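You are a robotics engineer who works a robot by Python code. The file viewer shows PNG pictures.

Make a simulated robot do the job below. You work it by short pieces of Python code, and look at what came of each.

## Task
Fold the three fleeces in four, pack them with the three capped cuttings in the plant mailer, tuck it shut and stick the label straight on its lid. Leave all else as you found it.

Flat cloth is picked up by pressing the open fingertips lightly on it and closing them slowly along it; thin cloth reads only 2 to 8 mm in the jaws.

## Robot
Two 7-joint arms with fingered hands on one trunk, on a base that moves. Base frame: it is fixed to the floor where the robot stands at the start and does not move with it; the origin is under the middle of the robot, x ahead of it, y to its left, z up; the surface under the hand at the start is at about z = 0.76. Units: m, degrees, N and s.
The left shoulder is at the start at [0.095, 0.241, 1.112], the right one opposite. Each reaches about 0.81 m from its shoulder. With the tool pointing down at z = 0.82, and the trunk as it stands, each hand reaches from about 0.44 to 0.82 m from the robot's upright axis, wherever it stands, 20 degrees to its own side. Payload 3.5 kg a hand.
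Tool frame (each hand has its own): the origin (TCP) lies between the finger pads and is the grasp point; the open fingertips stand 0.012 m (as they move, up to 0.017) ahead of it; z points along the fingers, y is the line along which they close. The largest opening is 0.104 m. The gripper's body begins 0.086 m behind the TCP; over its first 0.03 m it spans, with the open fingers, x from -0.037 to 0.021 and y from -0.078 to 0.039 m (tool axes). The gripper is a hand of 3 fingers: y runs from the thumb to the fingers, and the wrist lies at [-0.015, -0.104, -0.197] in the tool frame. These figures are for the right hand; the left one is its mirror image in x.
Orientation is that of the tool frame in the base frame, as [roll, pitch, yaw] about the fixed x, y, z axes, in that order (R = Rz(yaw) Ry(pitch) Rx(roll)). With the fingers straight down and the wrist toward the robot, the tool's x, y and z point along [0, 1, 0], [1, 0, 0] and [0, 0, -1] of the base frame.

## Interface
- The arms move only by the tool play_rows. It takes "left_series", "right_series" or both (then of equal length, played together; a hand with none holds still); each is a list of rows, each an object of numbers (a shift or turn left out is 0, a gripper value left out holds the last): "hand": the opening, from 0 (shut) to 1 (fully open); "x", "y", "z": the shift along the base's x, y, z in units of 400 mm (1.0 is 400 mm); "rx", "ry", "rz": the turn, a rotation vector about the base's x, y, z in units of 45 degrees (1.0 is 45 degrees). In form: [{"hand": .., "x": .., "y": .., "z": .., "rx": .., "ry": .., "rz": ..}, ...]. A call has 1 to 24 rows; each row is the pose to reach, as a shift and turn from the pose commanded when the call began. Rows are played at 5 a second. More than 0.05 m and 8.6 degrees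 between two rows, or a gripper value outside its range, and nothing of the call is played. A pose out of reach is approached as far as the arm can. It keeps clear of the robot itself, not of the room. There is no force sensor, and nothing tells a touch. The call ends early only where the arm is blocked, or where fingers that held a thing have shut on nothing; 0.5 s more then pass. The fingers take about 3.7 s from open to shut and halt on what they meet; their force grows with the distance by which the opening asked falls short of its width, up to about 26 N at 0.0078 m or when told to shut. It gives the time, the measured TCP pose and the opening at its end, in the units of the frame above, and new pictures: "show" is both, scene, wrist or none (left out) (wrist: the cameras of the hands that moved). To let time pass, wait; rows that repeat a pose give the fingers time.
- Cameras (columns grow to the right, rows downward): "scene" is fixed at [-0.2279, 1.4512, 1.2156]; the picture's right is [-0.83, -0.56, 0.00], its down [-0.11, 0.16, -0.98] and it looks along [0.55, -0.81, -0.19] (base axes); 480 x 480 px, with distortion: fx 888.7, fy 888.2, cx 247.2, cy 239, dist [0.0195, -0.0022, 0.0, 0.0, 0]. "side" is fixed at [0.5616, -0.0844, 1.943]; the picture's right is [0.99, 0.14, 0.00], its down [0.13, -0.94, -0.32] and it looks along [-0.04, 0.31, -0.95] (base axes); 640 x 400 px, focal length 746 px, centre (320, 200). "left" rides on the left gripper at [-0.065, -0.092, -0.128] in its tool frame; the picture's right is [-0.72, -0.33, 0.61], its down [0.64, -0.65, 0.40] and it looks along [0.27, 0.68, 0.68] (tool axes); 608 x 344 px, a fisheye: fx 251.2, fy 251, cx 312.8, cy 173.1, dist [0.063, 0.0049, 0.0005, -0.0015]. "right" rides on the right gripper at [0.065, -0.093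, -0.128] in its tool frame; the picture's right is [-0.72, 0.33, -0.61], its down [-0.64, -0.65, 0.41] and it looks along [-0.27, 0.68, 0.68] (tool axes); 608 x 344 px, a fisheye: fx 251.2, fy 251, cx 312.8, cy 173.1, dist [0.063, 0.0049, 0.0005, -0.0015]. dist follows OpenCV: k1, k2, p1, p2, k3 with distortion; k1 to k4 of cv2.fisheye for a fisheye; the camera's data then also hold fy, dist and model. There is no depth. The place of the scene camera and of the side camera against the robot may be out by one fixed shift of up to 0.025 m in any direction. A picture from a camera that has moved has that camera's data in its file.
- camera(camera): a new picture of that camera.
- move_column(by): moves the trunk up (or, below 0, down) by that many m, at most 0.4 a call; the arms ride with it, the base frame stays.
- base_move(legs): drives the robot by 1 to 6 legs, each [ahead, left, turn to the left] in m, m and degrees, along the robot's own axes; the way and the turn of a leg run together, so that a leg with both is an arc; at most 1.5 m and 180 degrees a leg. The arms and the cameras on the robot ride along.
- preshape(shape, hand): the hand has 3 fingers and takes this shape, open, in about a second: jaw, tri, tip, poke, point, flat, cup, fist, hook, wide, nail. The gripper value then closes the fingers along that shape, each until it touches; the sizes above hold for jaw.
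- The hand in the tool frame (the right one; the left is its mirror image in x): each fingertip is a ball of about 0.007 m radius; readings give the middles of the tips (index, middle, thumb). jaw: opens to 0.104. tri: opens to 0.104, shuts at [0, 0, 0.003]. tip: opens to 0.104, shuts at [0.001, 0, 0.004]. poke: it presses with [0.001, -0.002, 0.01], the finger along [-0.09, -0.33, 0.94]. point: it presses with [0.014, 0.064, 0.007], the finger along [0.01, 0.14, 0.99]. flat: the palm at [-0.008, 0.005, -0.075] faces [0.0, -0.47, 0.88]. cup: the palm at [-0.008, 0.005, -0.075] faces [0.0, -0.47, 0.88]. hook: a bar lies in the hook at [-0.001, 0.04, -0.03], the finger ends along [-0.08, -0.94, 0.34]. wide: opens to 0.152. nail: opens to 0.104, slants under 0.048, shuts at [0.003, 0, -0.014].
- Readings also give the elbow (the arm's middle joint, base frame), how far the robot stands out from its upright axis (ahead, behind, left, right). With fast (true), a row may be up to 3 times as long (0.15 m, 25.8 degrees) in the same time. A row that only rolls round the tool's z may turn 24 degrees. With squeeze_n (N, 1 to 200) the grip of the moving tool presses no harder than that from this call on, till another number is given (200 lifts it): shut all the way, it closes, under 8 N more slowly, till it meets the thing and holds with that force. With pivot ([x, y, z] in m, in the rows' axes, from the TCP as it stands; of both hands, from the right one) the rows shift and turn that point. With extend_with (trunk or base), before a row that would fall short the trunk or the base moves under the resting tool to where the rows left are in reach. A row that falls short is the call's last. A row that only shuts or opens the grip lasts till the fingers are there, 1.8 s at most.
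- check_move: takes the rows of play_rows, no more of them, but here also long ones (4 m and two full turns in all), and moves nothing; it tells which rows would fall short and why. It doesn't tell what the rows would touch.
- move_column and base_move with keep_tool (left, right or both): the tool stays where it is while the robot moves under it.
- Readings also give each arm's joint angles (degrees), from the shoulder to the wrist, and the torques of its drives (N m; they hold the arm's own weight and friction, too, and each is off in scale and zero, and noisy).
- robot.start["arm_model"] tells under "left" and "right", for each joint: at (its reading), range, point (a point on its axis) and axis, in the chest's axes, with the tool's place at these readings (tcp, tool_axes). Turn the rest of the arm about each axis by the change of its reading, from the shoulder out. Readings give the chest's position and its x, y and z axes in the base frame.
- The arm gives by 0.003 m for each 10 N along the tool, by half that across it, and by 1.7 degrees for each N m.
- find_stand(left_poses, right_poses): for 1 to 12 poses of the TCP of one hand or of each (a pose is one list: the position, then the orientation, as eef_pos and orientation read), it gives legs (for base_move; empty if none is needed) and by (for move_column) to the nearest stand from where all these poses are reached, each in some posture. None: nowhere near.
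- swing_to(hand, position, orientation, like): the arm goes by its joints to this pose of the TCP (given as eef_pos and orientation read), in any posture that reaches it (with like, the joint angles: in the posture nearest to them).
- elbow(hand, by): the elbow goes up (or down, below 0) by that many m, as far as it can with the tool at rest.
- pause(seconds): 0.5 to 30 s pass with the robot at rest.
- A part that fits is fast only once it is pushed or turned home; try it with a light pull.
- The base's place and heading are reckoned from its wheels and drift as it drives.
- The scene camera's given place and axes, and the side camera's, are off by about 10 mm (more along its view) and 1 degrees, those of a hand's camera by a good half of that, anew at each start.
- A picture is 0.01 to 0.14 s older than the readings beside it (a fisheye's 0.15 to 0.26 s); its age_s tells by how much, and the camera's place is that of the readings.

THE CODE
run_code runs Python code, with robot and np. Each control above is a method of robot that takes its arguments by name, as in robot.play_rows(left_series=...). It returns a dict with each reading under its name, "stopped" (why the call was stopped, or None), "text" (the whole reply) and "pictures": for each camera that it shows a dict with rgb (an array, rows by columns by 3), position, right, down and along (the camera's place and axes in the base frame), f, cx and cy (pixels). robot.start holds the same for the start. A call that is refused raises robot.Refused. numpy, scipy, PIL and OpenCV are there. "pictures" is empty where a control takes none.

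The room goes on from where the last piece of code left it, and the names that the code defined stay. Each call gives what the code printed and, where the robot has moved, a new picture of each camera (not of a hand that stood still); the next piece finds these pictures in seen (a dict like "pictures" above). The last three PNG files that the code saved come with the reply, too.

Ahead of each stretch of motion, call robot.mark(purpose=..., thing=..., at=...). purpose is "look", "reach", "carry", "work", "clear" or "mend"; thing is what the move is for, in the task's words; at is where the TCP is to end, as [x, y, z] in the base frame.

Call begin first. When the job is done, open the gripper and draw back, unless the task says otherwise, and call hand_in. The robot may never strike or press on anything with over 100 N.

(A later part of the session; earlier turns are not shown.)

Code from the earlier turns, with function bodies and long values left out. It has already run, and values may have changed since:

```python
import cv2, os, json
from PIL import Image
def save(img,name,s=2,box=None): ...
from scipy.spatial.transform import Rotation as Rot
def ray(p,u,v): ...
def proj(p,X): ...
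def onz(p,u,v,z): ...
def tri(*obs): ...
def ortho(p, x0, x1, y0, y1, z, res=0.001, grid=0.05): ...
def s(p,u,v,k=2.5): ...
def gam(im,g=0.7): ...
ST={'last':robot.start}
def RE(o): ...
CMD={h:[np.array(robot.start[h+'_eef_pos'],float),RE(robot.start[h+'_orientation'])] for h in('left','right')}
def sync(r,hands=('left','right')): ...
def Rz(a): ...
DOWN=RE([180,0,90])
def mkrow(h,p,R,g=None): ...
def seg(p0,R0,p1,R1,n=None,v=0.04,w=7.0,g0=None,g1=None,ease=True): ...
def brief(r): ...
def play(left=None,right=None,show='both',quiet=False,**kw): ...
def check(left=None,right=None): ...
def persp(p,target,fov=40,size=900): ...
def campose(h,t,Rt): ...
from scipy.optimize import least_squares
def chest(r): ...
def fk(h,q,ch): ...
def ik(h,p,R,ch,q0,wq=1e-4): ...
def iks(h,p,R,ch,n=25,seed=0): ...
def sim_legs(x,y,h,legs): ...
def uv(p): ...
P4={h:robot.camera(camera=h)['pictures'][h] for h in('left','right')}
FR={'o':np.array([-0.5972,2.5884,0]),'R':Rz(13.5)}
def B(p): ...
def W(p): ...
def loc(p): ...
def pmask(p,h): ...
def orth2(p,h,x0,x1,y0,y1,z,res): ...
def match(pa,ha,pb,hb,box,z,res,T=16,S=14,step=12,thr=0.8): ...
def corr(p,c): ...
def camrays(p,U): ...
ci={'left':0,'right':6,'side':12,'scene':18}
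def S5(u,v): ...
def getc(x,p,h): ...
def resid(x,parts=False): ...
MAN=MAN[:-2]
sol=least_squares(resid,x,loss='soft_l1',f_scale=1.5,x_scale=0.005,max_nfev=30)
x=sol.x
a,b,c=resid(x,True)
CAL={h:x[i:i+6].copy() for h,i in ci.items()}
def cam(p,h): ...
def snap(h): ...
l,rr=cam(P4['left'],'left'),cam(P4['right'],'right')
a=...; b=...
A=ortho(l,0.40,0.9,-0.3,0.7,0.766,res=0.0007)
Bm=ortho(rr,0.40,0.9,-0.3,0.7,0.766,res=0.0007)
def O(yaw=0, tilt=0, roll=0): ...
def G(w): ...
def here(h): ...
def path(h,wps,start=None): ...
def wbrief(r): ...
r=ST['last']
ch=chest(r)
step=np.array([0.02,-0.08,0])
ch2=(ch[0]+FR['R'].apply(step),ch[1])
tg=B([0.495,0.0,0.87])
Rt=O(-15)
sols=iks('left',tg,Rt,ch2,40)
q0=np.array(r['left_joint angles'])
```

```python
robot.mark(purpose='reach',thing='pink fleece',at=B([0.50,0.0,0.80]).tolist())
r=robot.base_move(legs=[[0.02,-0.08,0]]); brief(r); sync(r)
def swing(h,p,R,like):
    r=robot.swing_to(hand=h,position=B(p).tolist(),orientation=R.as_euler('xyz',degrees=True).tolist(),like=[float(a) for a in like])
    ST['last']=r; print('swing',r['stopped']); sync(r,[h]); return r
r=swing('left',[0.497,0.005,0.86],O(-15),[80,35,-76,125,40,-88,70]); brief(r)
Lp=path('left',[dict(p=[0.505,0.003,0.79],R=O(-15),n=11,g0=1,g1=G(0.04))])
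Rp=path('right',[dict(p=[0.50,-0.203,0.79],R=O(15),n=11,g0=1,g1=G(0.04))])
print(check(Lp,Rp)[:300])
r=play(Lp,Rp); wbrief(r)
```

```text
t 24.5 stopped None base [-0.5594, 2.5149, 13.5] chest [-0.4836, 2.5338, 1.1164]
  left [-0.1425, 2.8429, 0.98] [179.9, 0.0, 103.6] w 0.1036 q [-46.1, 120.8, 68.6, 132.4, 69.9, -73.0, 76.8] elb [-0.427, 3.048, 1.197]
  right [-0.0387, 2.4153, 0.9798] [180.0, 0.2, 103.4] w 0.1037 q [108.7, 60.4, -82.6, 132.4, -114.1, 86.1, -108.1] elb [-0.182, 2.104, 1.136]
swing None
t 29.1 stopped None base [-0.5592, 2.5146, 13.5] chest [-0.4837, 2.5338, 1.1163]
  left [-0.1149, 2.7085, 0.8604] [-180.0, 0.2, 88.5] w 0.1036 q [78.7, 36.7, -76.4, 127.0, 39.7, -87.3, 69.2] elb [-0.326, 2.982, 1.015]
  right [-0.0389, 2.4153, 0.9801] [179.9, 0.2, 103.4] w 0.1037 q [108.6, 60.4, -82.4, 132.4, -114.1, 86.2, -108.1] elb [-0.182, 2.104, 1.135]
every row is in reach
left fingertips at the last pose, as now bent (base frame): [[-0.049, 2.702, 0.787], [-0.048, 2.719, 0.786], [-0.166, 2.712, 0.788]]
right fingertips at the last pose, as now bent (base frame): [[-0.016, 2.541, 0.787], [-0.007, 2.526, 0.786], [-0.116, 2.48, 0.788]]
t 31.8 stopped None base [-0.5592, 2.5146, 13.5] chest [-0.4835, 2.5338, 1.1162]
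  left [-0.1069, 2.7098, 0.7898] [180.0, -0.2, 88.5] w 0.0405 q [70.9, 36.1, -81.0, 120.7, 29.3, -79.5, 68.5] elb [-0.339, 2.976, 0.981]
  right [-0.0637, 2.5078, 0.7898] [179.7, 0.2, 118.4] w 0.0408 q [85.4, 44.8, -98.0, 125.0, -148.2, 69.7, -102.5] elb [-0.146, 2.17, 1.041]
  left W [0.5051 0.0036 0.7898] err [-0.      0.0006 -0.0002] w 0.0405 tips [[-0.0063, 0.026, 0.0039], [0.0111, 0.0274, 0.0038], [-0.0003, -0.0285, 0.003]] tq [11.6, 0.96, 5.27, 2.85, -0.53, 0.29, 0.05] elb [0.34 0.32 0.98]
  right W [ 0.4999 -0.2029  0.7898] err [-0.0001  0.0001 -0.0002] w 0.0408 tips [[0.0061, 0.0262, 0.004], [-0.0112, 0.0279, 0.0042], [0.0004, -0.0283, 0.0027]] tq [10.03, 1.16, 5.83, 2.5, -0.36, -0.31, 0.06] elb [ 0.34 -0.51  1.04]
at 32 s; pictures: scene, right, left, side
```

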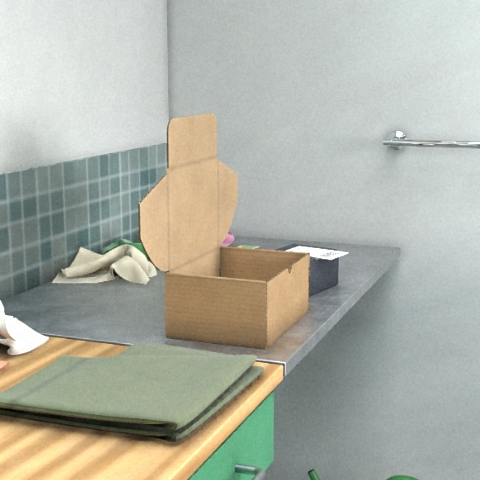

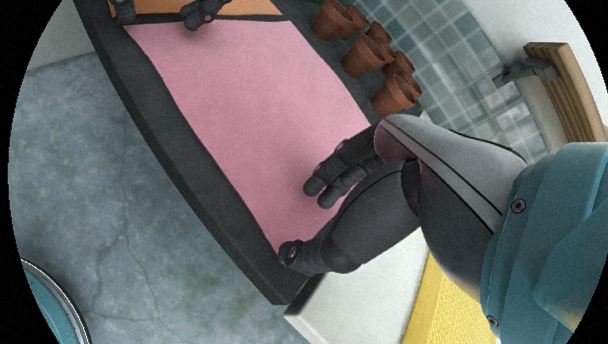

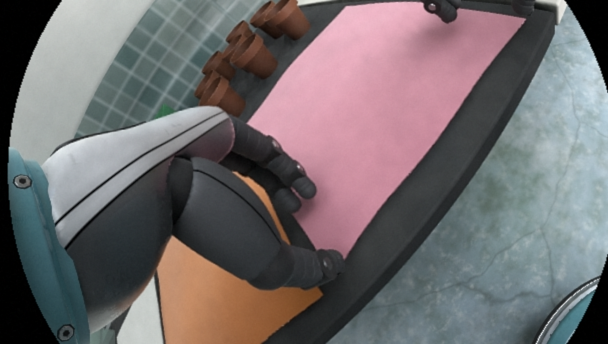

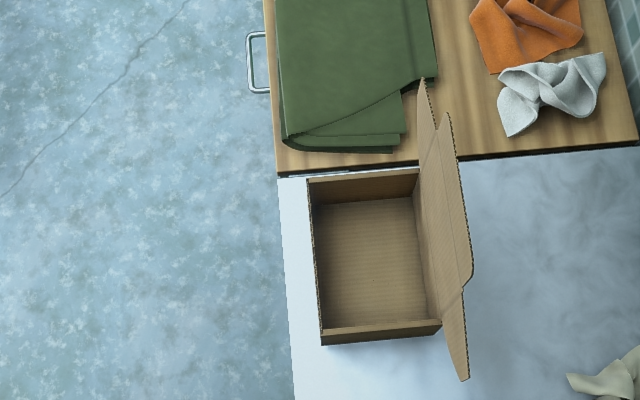

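```python
def tipsW(r,h):
    return W(np.array(r[h+'_eef_pos'])+RE(r[h+'_orientation']).apply(np.array(r[h+'_fingertips'])))
def both(z=0.762,box=(0.42,0.82,-0.3,0.1),res=0.0005,r=None,names=('a.png','b.png')):
    r=r or ST['last']; out={}
    ims=[]
    for h in('left','right'):
        c=snap(h); out[h]=c
        im=ortho(c,*box,z,res=res)
        for hh in('left','right'):
            for t in tipsW(r,hh): cv2.circle(im,(int((box[3]-t[1])/res),int((box[1]-t[0])/res)),int(0.007/res),(0,255,0),1)
        ims.append(im)
    Image.fromarray(np.concatenate(ims,1)).save(names[0])
    Image.fromarray(cv2.resize(np.concatenate([out['left']['rgb'],out['right']['rgb']],0),None,fx=2,fy=2,interpolation=cv2.INTER_CUBIC)).save(names[1])
    return out
cs=both()
print(tipsW(r,'left'),tipsW(r,'right'))
```

```text
[[ 0.5286 -0.0092  0.7859]
 [ 0.5344  0.0072  0.786 ]
 [ 0.4775  0.0107  0.7868]] [[ 0.5237 -0.1903  0.7859]
 [ 0.5298 -0.2066  0.7858]
 [ 0.4725 -0.2098  0.787 ]]
at 32 s; pictures: a.png, b.png
```

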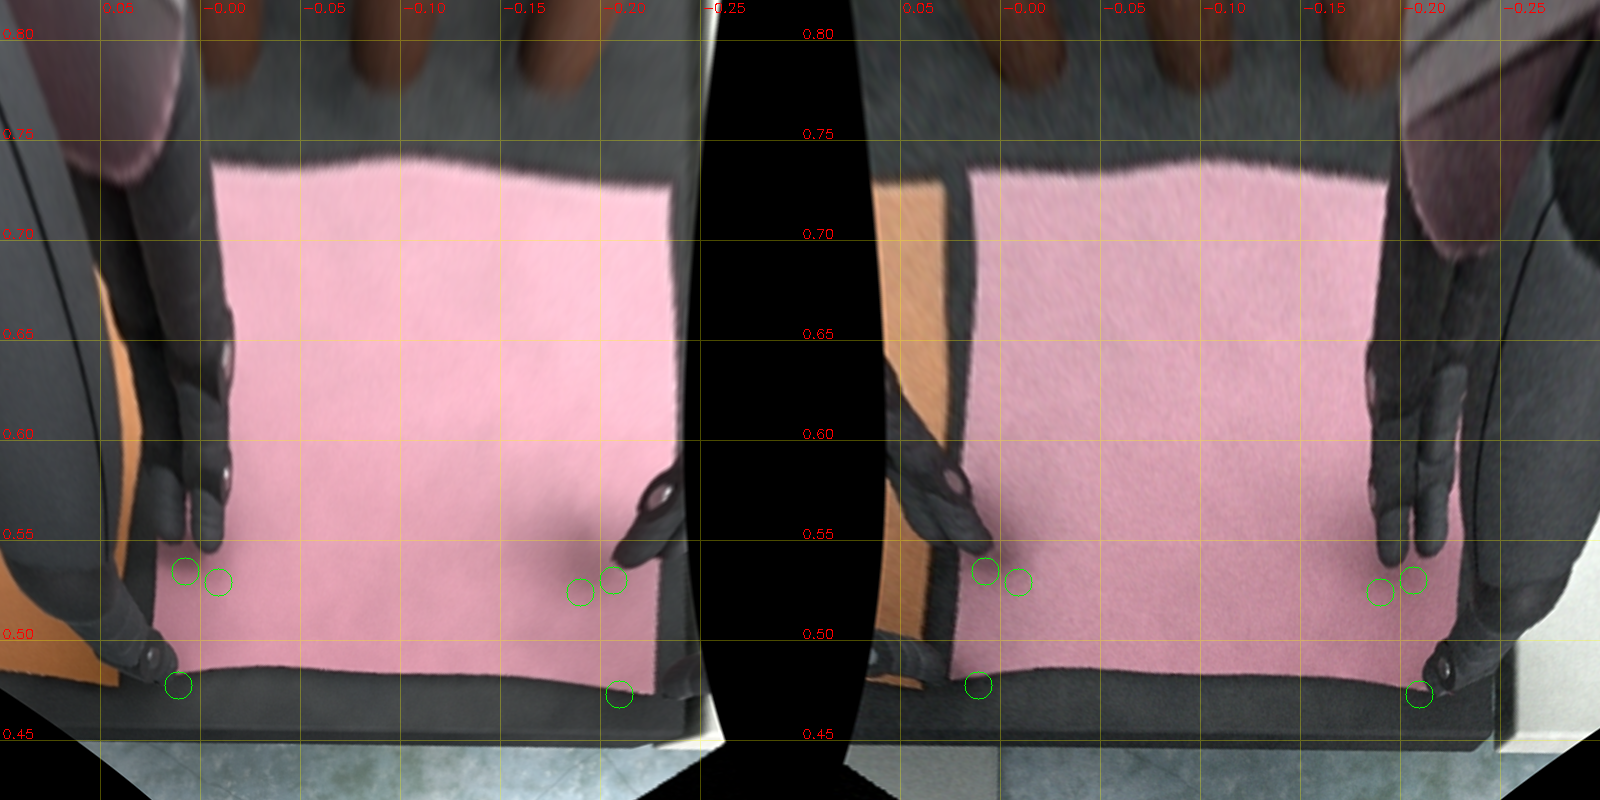

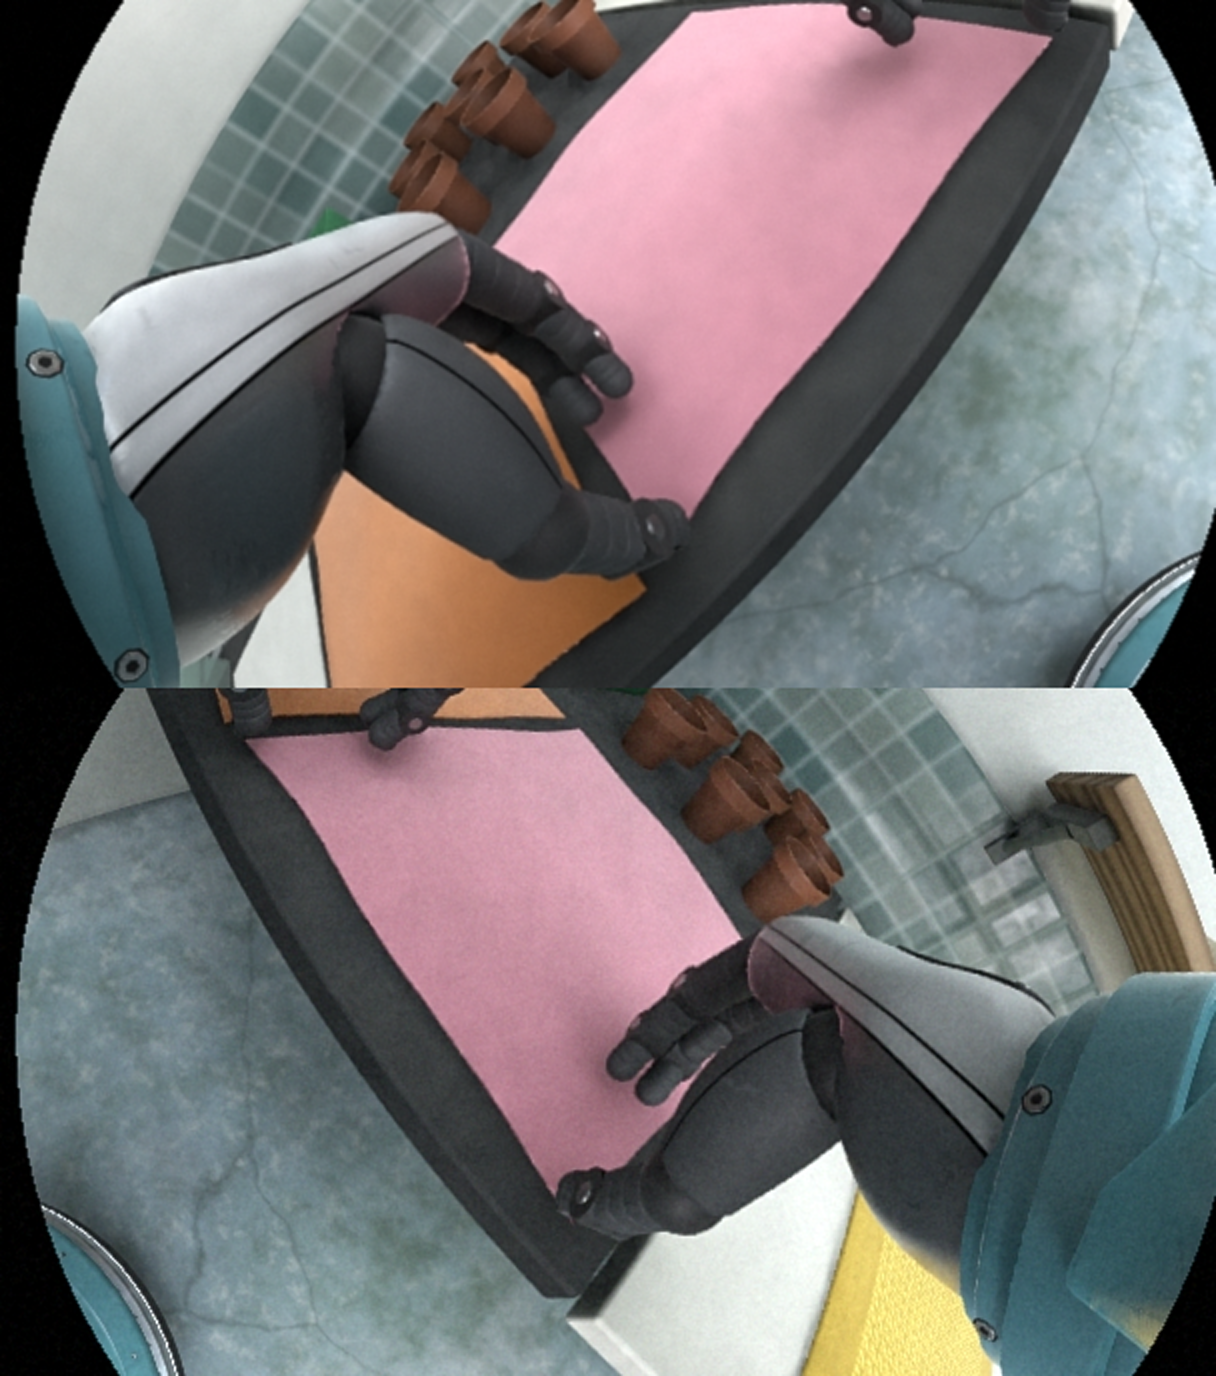

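```python
robot.mark(purpose='reach',thing='pink fleece',at=B([0.511,0.003,0.77]).tolist())
Lp=path('left',[dict(p=[0.511,0.003,0.777],n=2),dict(p=[0.511,0.003,0.7705],n=2)])
Rp=path('right',[dict(p=[0.504,-0.204,0.777],n=2),dict(p=[0.504,-0.204,0.7705],n=2)])
r=play(Lp,Rp,quiet=True); wbrief(r)
def wr(r=None,box=(180,90,440,320),s_=3,name='b.png'):
    r=r or ST['last'];ims=[]
    for h in('left','right'):
        im=robot.camera(camera=h)['pictures'][h]['rgb']; ims.append(im[box[1]:box[3],box[0]:box[2]])
    Image.fromarray(cv2.resize(gam(np.concatenate(ims,1),0.8),None,fx=s_,fy=s_,interpolation=cv2.INTER_CUBIC)).save(name)
wr()
```

```text
left W [0.5112 0.0029 0.7716] err [ 0.0002 -0.      0.0011] w 0.0408 tips [[-0.0057, 0.0269, 0.0044], [0.0111, 0.0274, 0.0038], [-0.0003, -0.0285, 0.003]] tq [10.27, -0.04, 4.62, 2.24, -0.35, 0.31, 0.0] elb [0.34 0.31 0.98]
  right W [ 0.5043 -0.2041  0.7722] err [0.0003 0.     0.0017] w 0.0406 tips [[0.0065, 0.0281, 0.0037], [-0.0112, 0.0279, 0.0042], [0.0004, -0.0283, 0.0027]] tq [8.95, 0.8, 4.7, 1.83, -0.19, -0.51, 0.09] elb [ 0.34 -0.51  1.03]
at 33 s; pictures: scene, right, left, side, b.png
```

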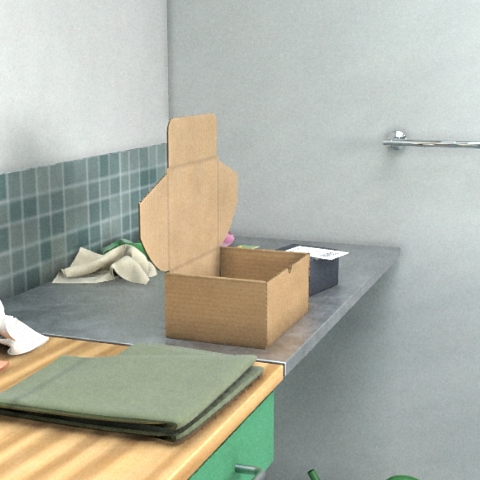

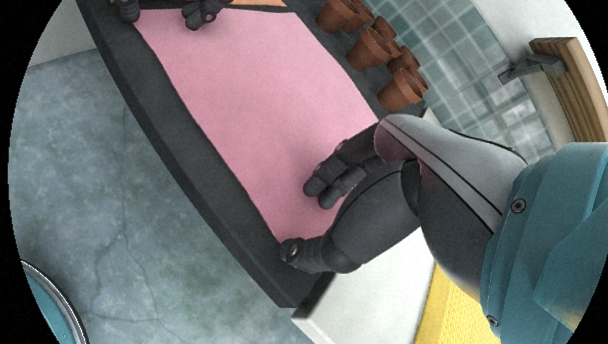

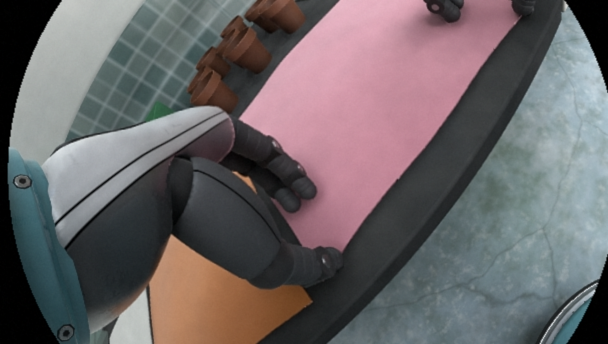

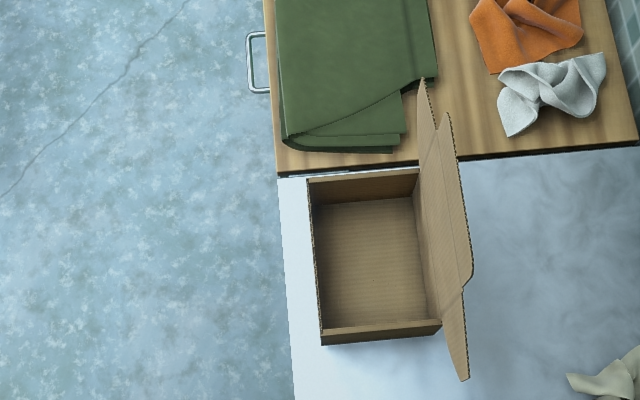

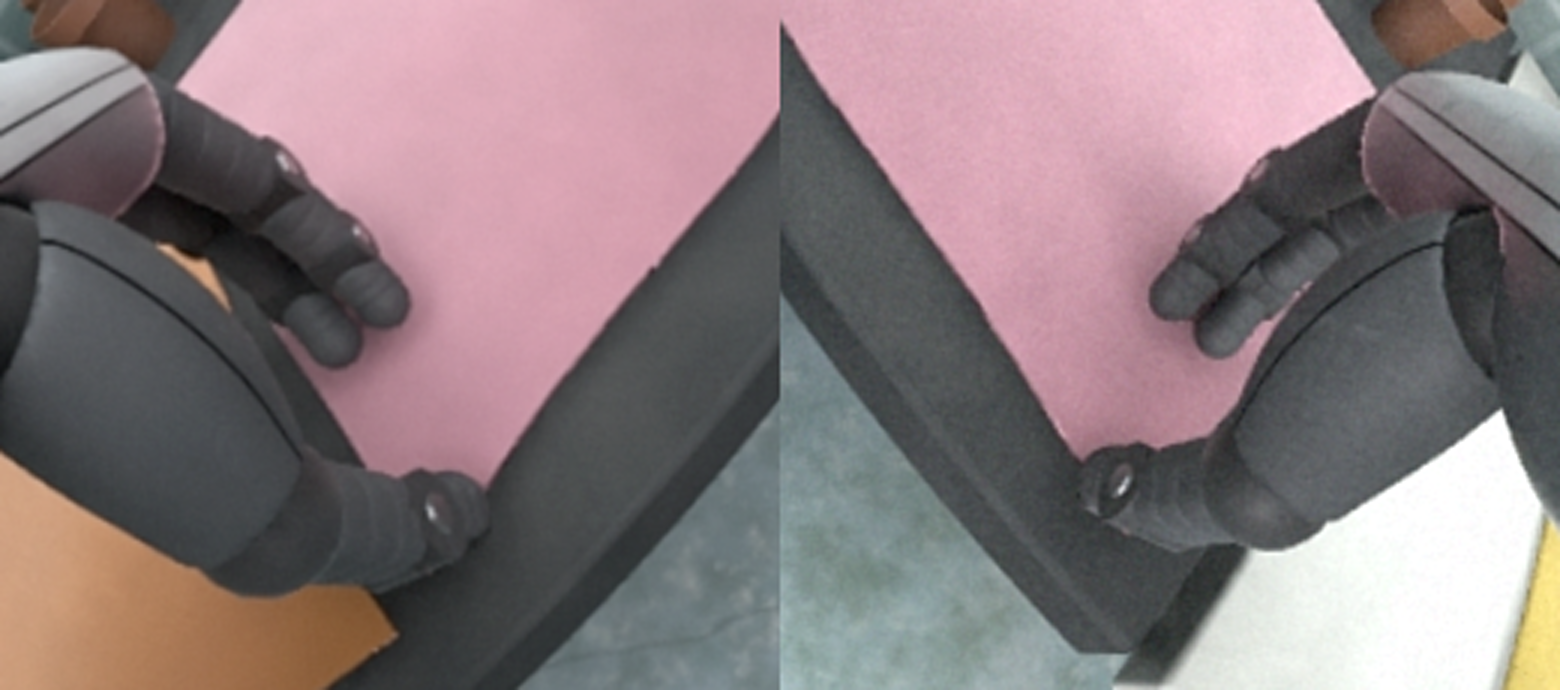

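```python
robot.mark(purpose='work',thing='pink fleece',at=B([0.511,0.003,0.77]).tolist())
Lp=path('left',[dict(n=9,g0=G(0.04),g1=0,ease=False),dict(n=1,g1=0)])
Rp=path('right',[dict(n=9,g0=G(0.04),g1=0,ease=False),dict(n=1,g1=0)])
r=play(Lp,Rp,quiet=True); print(r['time_s']); wbrief(r)
cs=both(); wr(name='c.png')
```

```text
37.9
  left W [0.5112 0.0035 0.7711] err [0.0001 0.0005 0.0006] w 0.0 tips [[-0.0073, 0.0027, 0.0038], [0.0112, 0.0025, 0.0013], [0.0007, 0.0, 0.0017]] tq [10.23, 0.64, 4.29, 2.48, -0.04, 0.36, 0.0] elb [0.34 0.31 0.98]
  right W [ 0.5037 -0.2041  0.771 ] err [-0.0003 -0.0002  0.0005] w 0.0 tips [[0.0068, 0.0021, 0.0018], [-0.0102, 0.0028, 0.0028], [-0.0015, 0.0024, 0.0001]] tq [10.09, 0.35, 5.14, 1.81, -0.28, -0.22, -0.02] elb [ 0.34 -0.51  1.03]
at 38 s; pictures: scene, right, left, side, a.png, b.png, c.png
```

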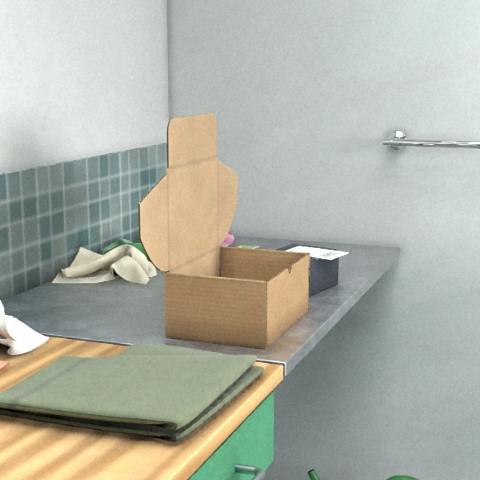

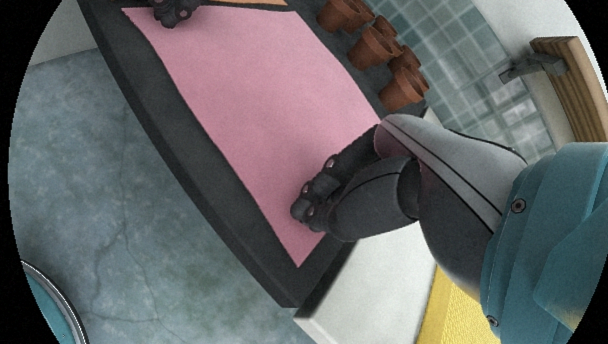

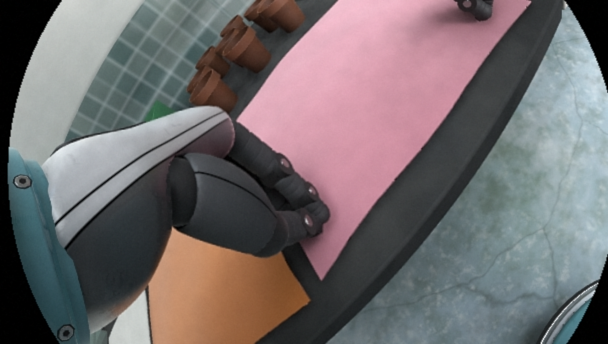

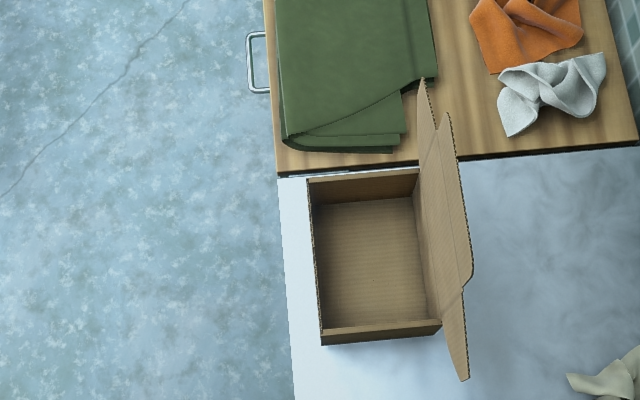

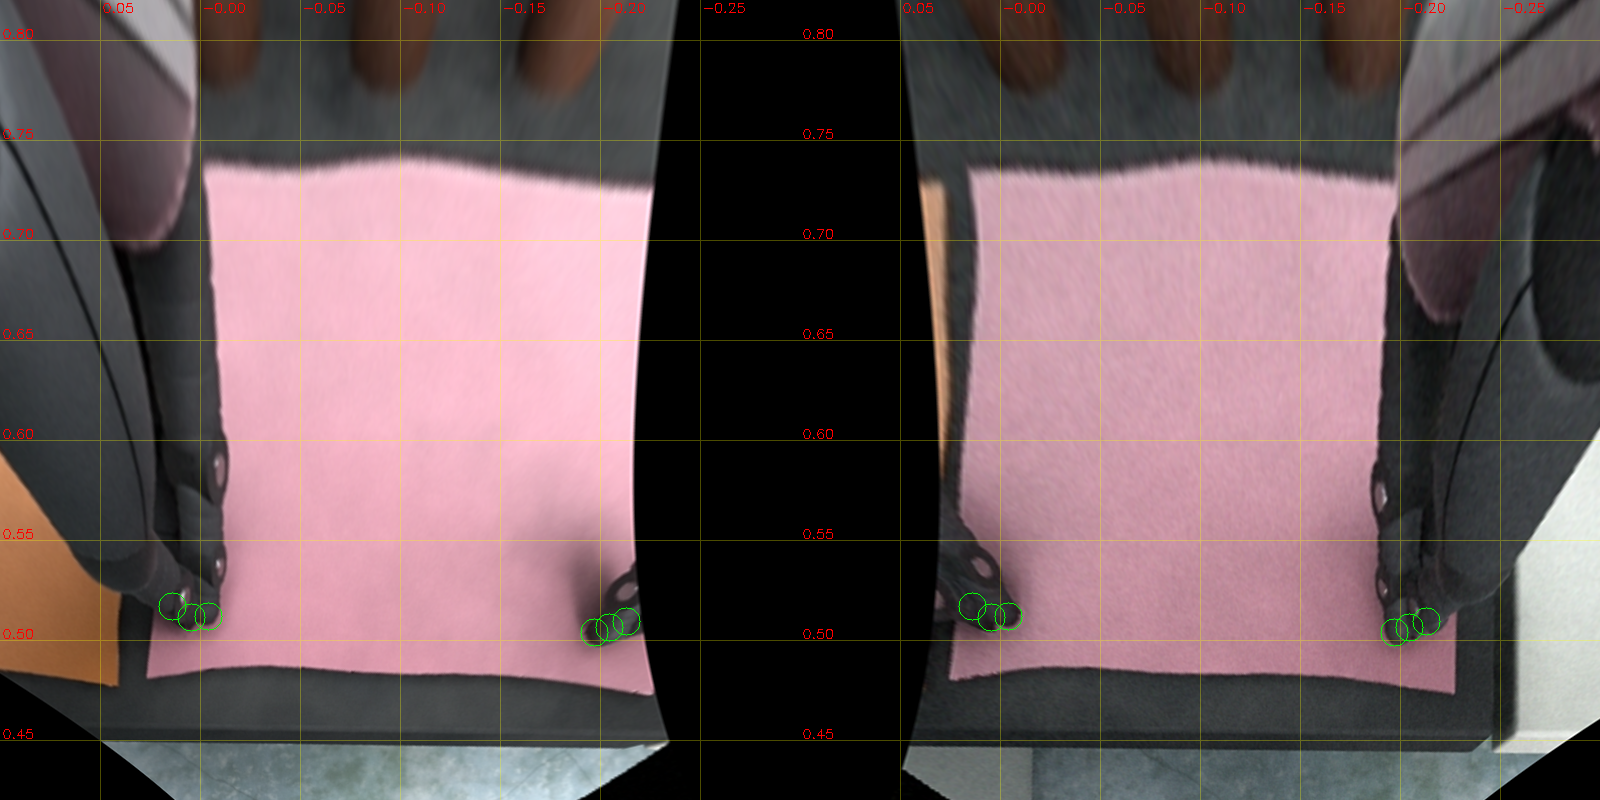

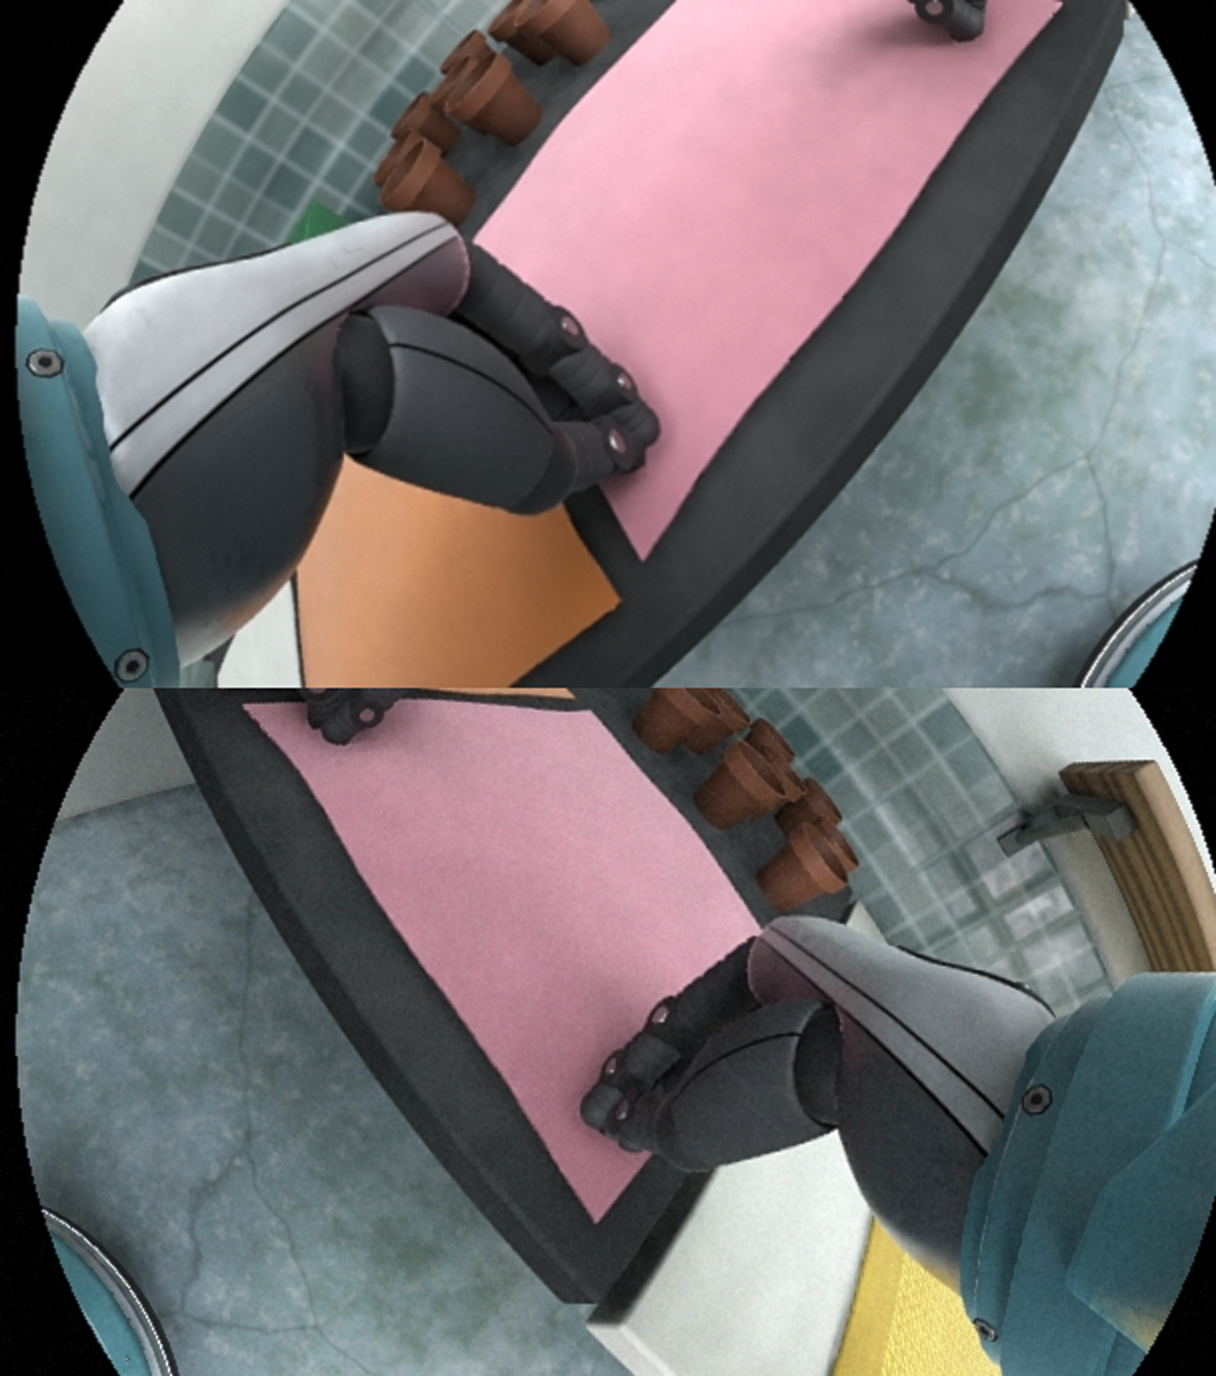

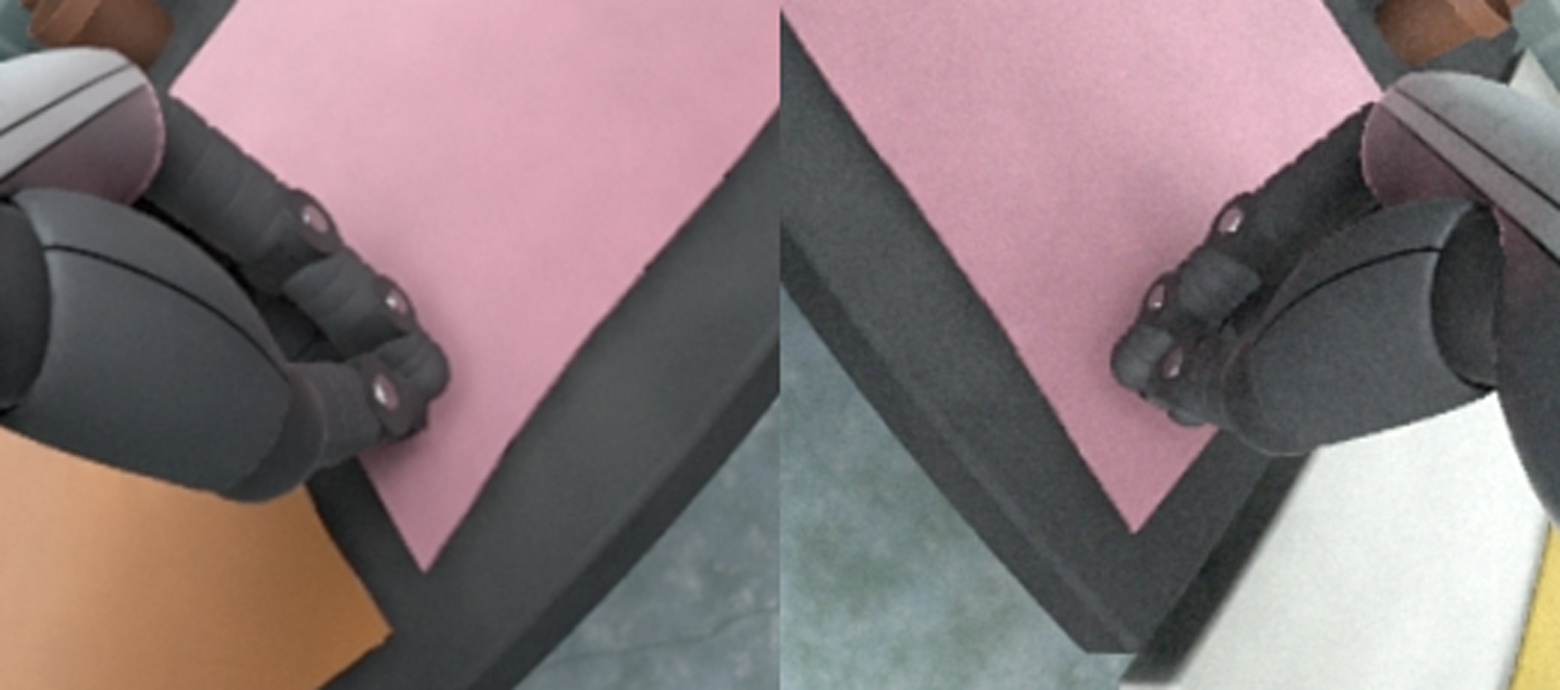

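```python
robot.mark(purpose='work',thing='pink fleece',at=B([0.511,0.003,0.786]).tolist())
Lp=path('left',[dict(p=[0.511,0.003,0.786],n=3)])
Rp=path('right',[dict(p=[0.504,-0.204,0.786],n=3)])
r=play(Lp,Rp,quiet=True); print(r['time_s']); wbrief(r)
wr(name='c.png')
```

```text
39.0
  left W [0.5108 0.004  0.7854] err [-0.0004  0.0009 -0.0006] w 0.0 tips [[-0.0039, 0.0038, 0.0026], [0.0121, 0.0049, 0.0042], [0.0041, 0.0001, 0.0002]] tq [12.08, 0.33, 5.2, 2.86, -0.58, 0.23, 0.08] elb [0.34 0.32 0.98]
  right W [ 0.5036 -0.2039  0.7862] err [-0.0004  0.      0.0002] w 0.0 tips [[0.0083, 0.0056, 0.0027], [-0.0137, 0.0044, 0.0054], [-0.0026, -0.0018, 0.0001]] tq [10.43, 1.34, 5.69, 2.39, -0.33, -0.31, 0.05] elb [ 0.34 -0.51  1.04]
at 39 s; pictures: scene, right, left, side, c.png
```

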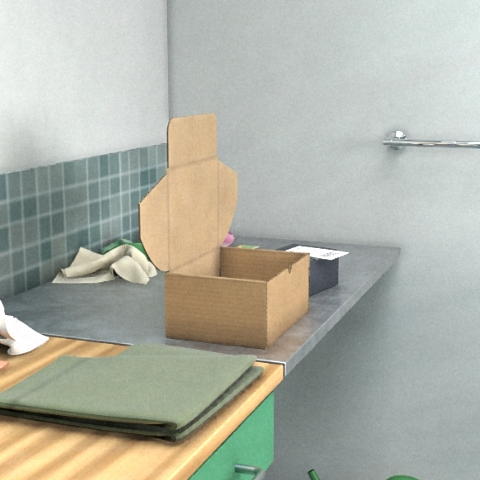

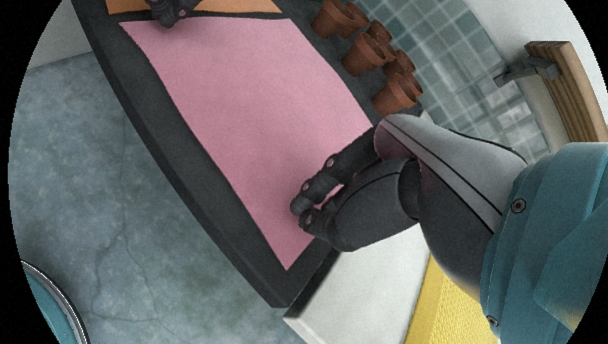

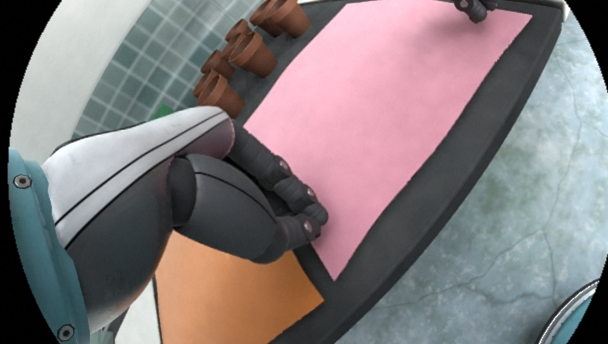

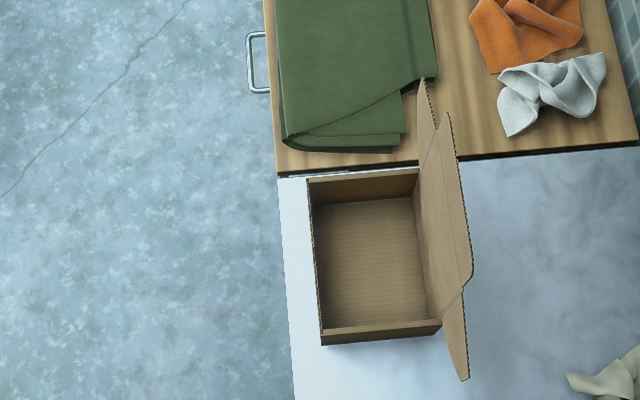

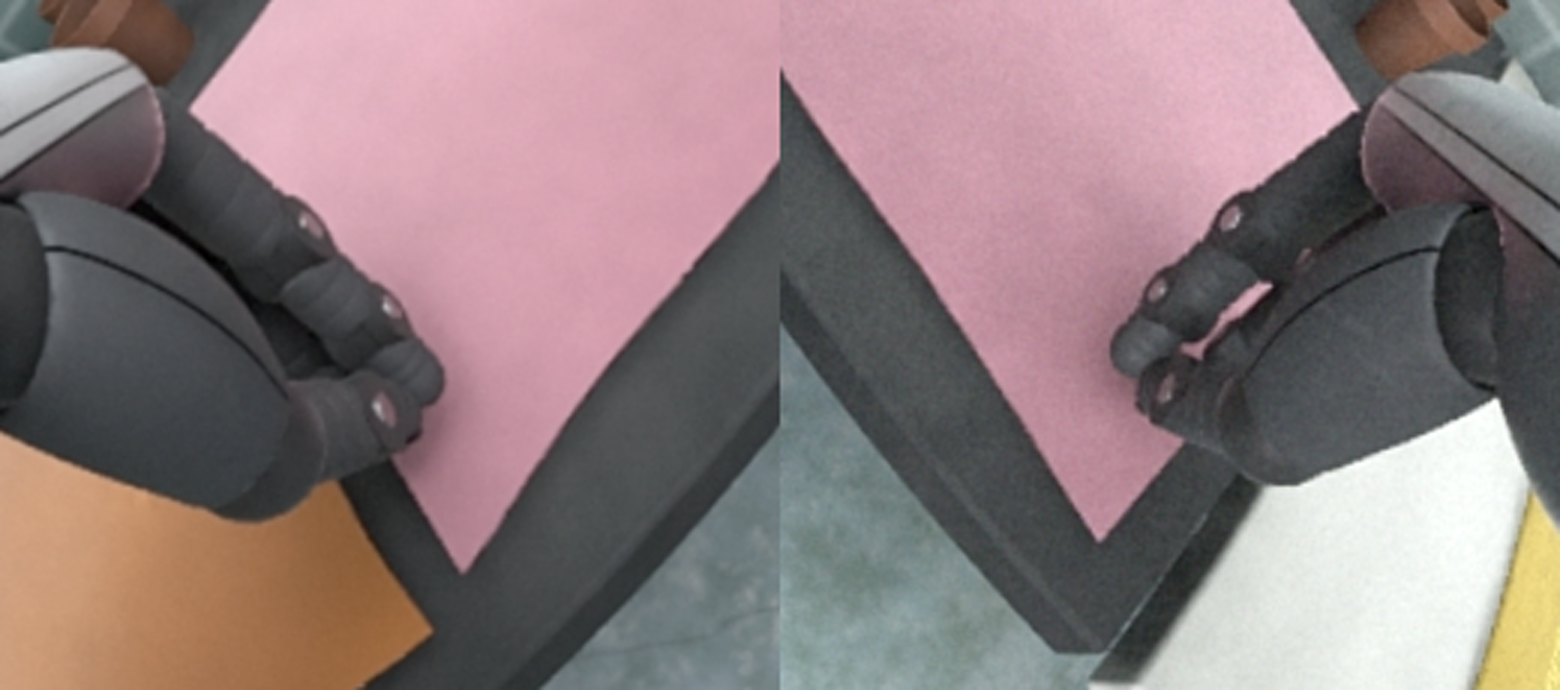

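```python
c2={h:snap(h) for h in('left','right')}
def edge(c,ys,x0=0.46,x1=0.50,z=0.762):
    xs=np.arange(x0,x1,0.0001);o=[]
    for y in ys:
        U=proj(c,np.stack([xs,np.full_like(xs,y),np.full_like(xs,z)],1)).astype(np.float32)
        v=cv2.remap(c['rgb'][...,0].astype(np.float32),U[None,:,0],U[None,:,1],cv2.INTER_LINEAR)[0]
        th=(v[:30].mean()+v[-30:].mean())/2; o.append(xs[np.argmax((v>th)==(v[-1]>th))])
    return np.array(o)
ys=np.arange(0.02,-0.23,-0.02)
print(ys)
for nm,c in[('P4',{'left':l,'right':rr}),('closed',cs),('now',c2)]:
    for h in('left','right'): print(nm,h,(edge(c[h],ys)*1000).round(1))
a=ortho(c2['left'],0.44,0.6,-0.08,0.08,0.762,res=0.0002,grid=0);b=ortho(c2['right'],0.44,0.6,-0.26,-0.1,0.762,res=0.0002,grid=0)
Image.fromarray(np.concatenate([a,b],1)).save('a.png')
```

```text
[ 0.02  0.   -0.02 -0.04 -0.06 -0.08 -0.1  -0.12 -0.14 -0.16 -0.18 -0.2
 -0.22]
P4 left [479.9 482.5 484.9 485.  483.8 482.4 481.6 481.2 481.1 479.5 492.7 460.
 499.9]
P4 right [479.3 482.3 484.  484.3 483.2 481.8 481.1 480.8 480.5 479.7 477.6 474.4
 471.6]
closed left [482.1 485.  487.1 487.1 486.  484.4 483.5 483.5 483.  481.9 479.7 460.
 473.2]
closed right [480.7 484.  486.7 486.8 485.6 484.  483.5 483.2 483.4 482.3 480.2 476.5
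 474.4]
now left [481.9 485.  487.  487.  485.9 484.  483.3 483.4 482.9 481.9 479.9 476.5
 473.4]
now right [480.7 483.9 486.7 486.7 485.4 484.  483.3 483.4 483.4 481.9 479.8 477.1
 474. ]
at 39 s; pictures: a.png
```

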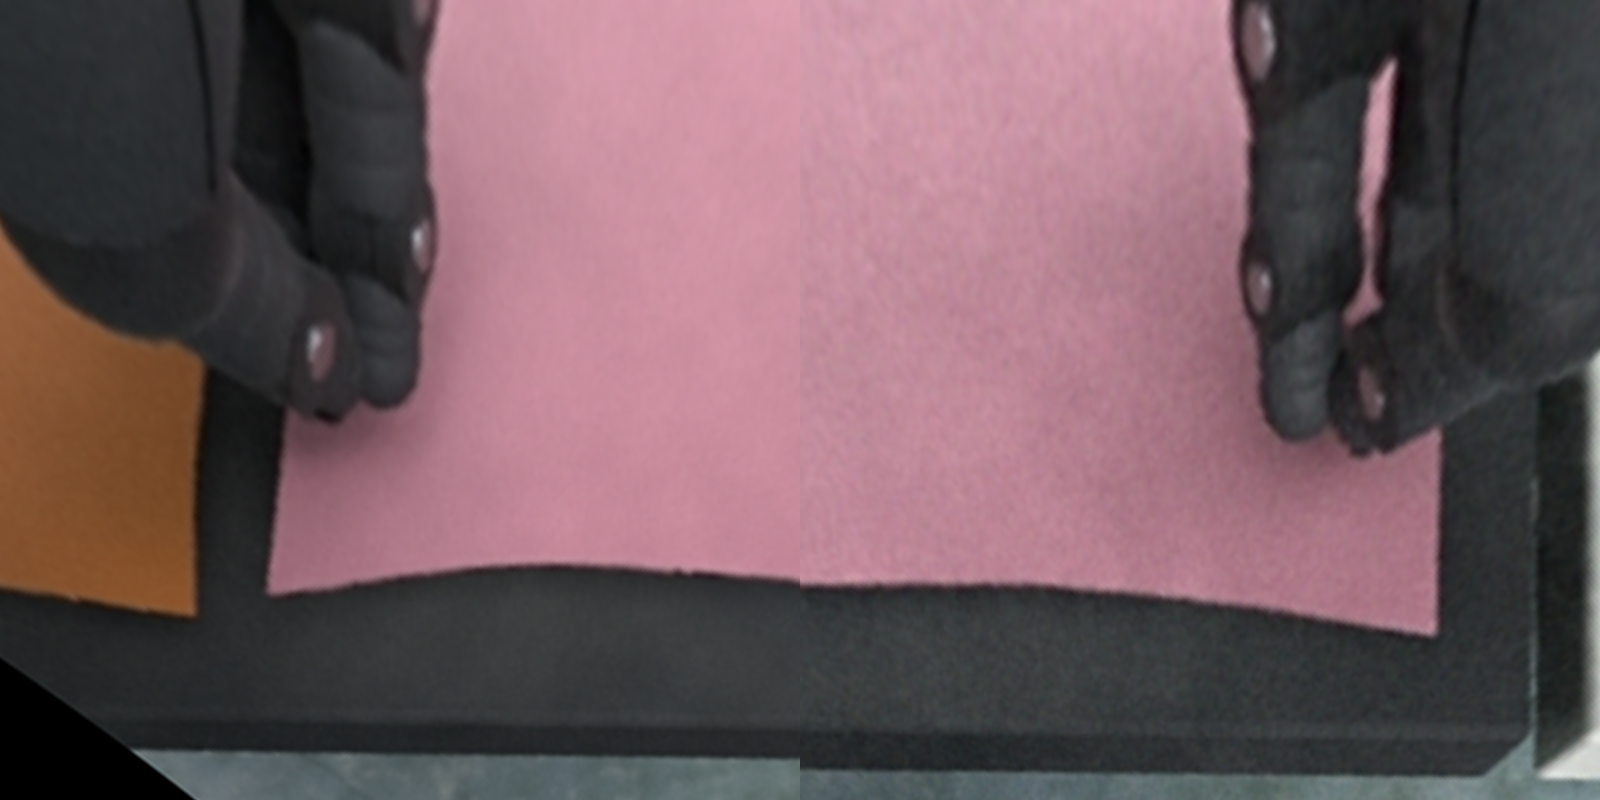

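```python
robot.mark(purpose='mend',thing='pink fleece',at=B([0.513,0.001,0.7675]).tolist())
Lp=path('left',[dict(p=[0.513,0.001,0.780],n=8,g0=0,g1=G(0.04),ease=False),dict(p=[0.513,0.001,0.7675],n=3)])
Rp=path('right',[dict(p=[0.506,-0.202,0.780],n=8,g0=0,g1=G(0.04),ease=False),dict(p=[0.506,-0.202,0.7675],n=3)])
r=play(Lp,Rp,quiet=True); print(r['time_s']); wbrief(r); print(r['left_orientation'],r['right_orientation'])
wr(name='c.png')
```

```text
44.4
  left W [0.5132 0.0007 0.7718] err [ 0.0003 -0.0002  0.0043] w 0.0382 tips [[-0.0056, 0.0268, 0.0034], [0.0111, 0.0276, 0.0035], [-0.0003, -0.0289, 0.0028]] tq [8.35, 0.44, 2.27, 1.6, 0.39, 0.09, -0.02] elb [0.34 0.31 0.98]
  right W [ 0.5067 -0.202   0.7719] err [0.0006 0.0002 0.0044] w 0.0412 tips [[0.0053, 0.0266, 0.0041], [-0.0109, 0.0266, 0.0049], [-0.0014, -0.0278, 0.0017]] tq [7.51, 0.3, 3.06, 1.54, 0.08, -0.27, 0.02] elb [ 0.34 -0.51  1.03]
[179.8, 0.0, 88.5] [179.7, 0.2, 118.4]
at 44 s; pictures: scene, right, left, side, c.png
```

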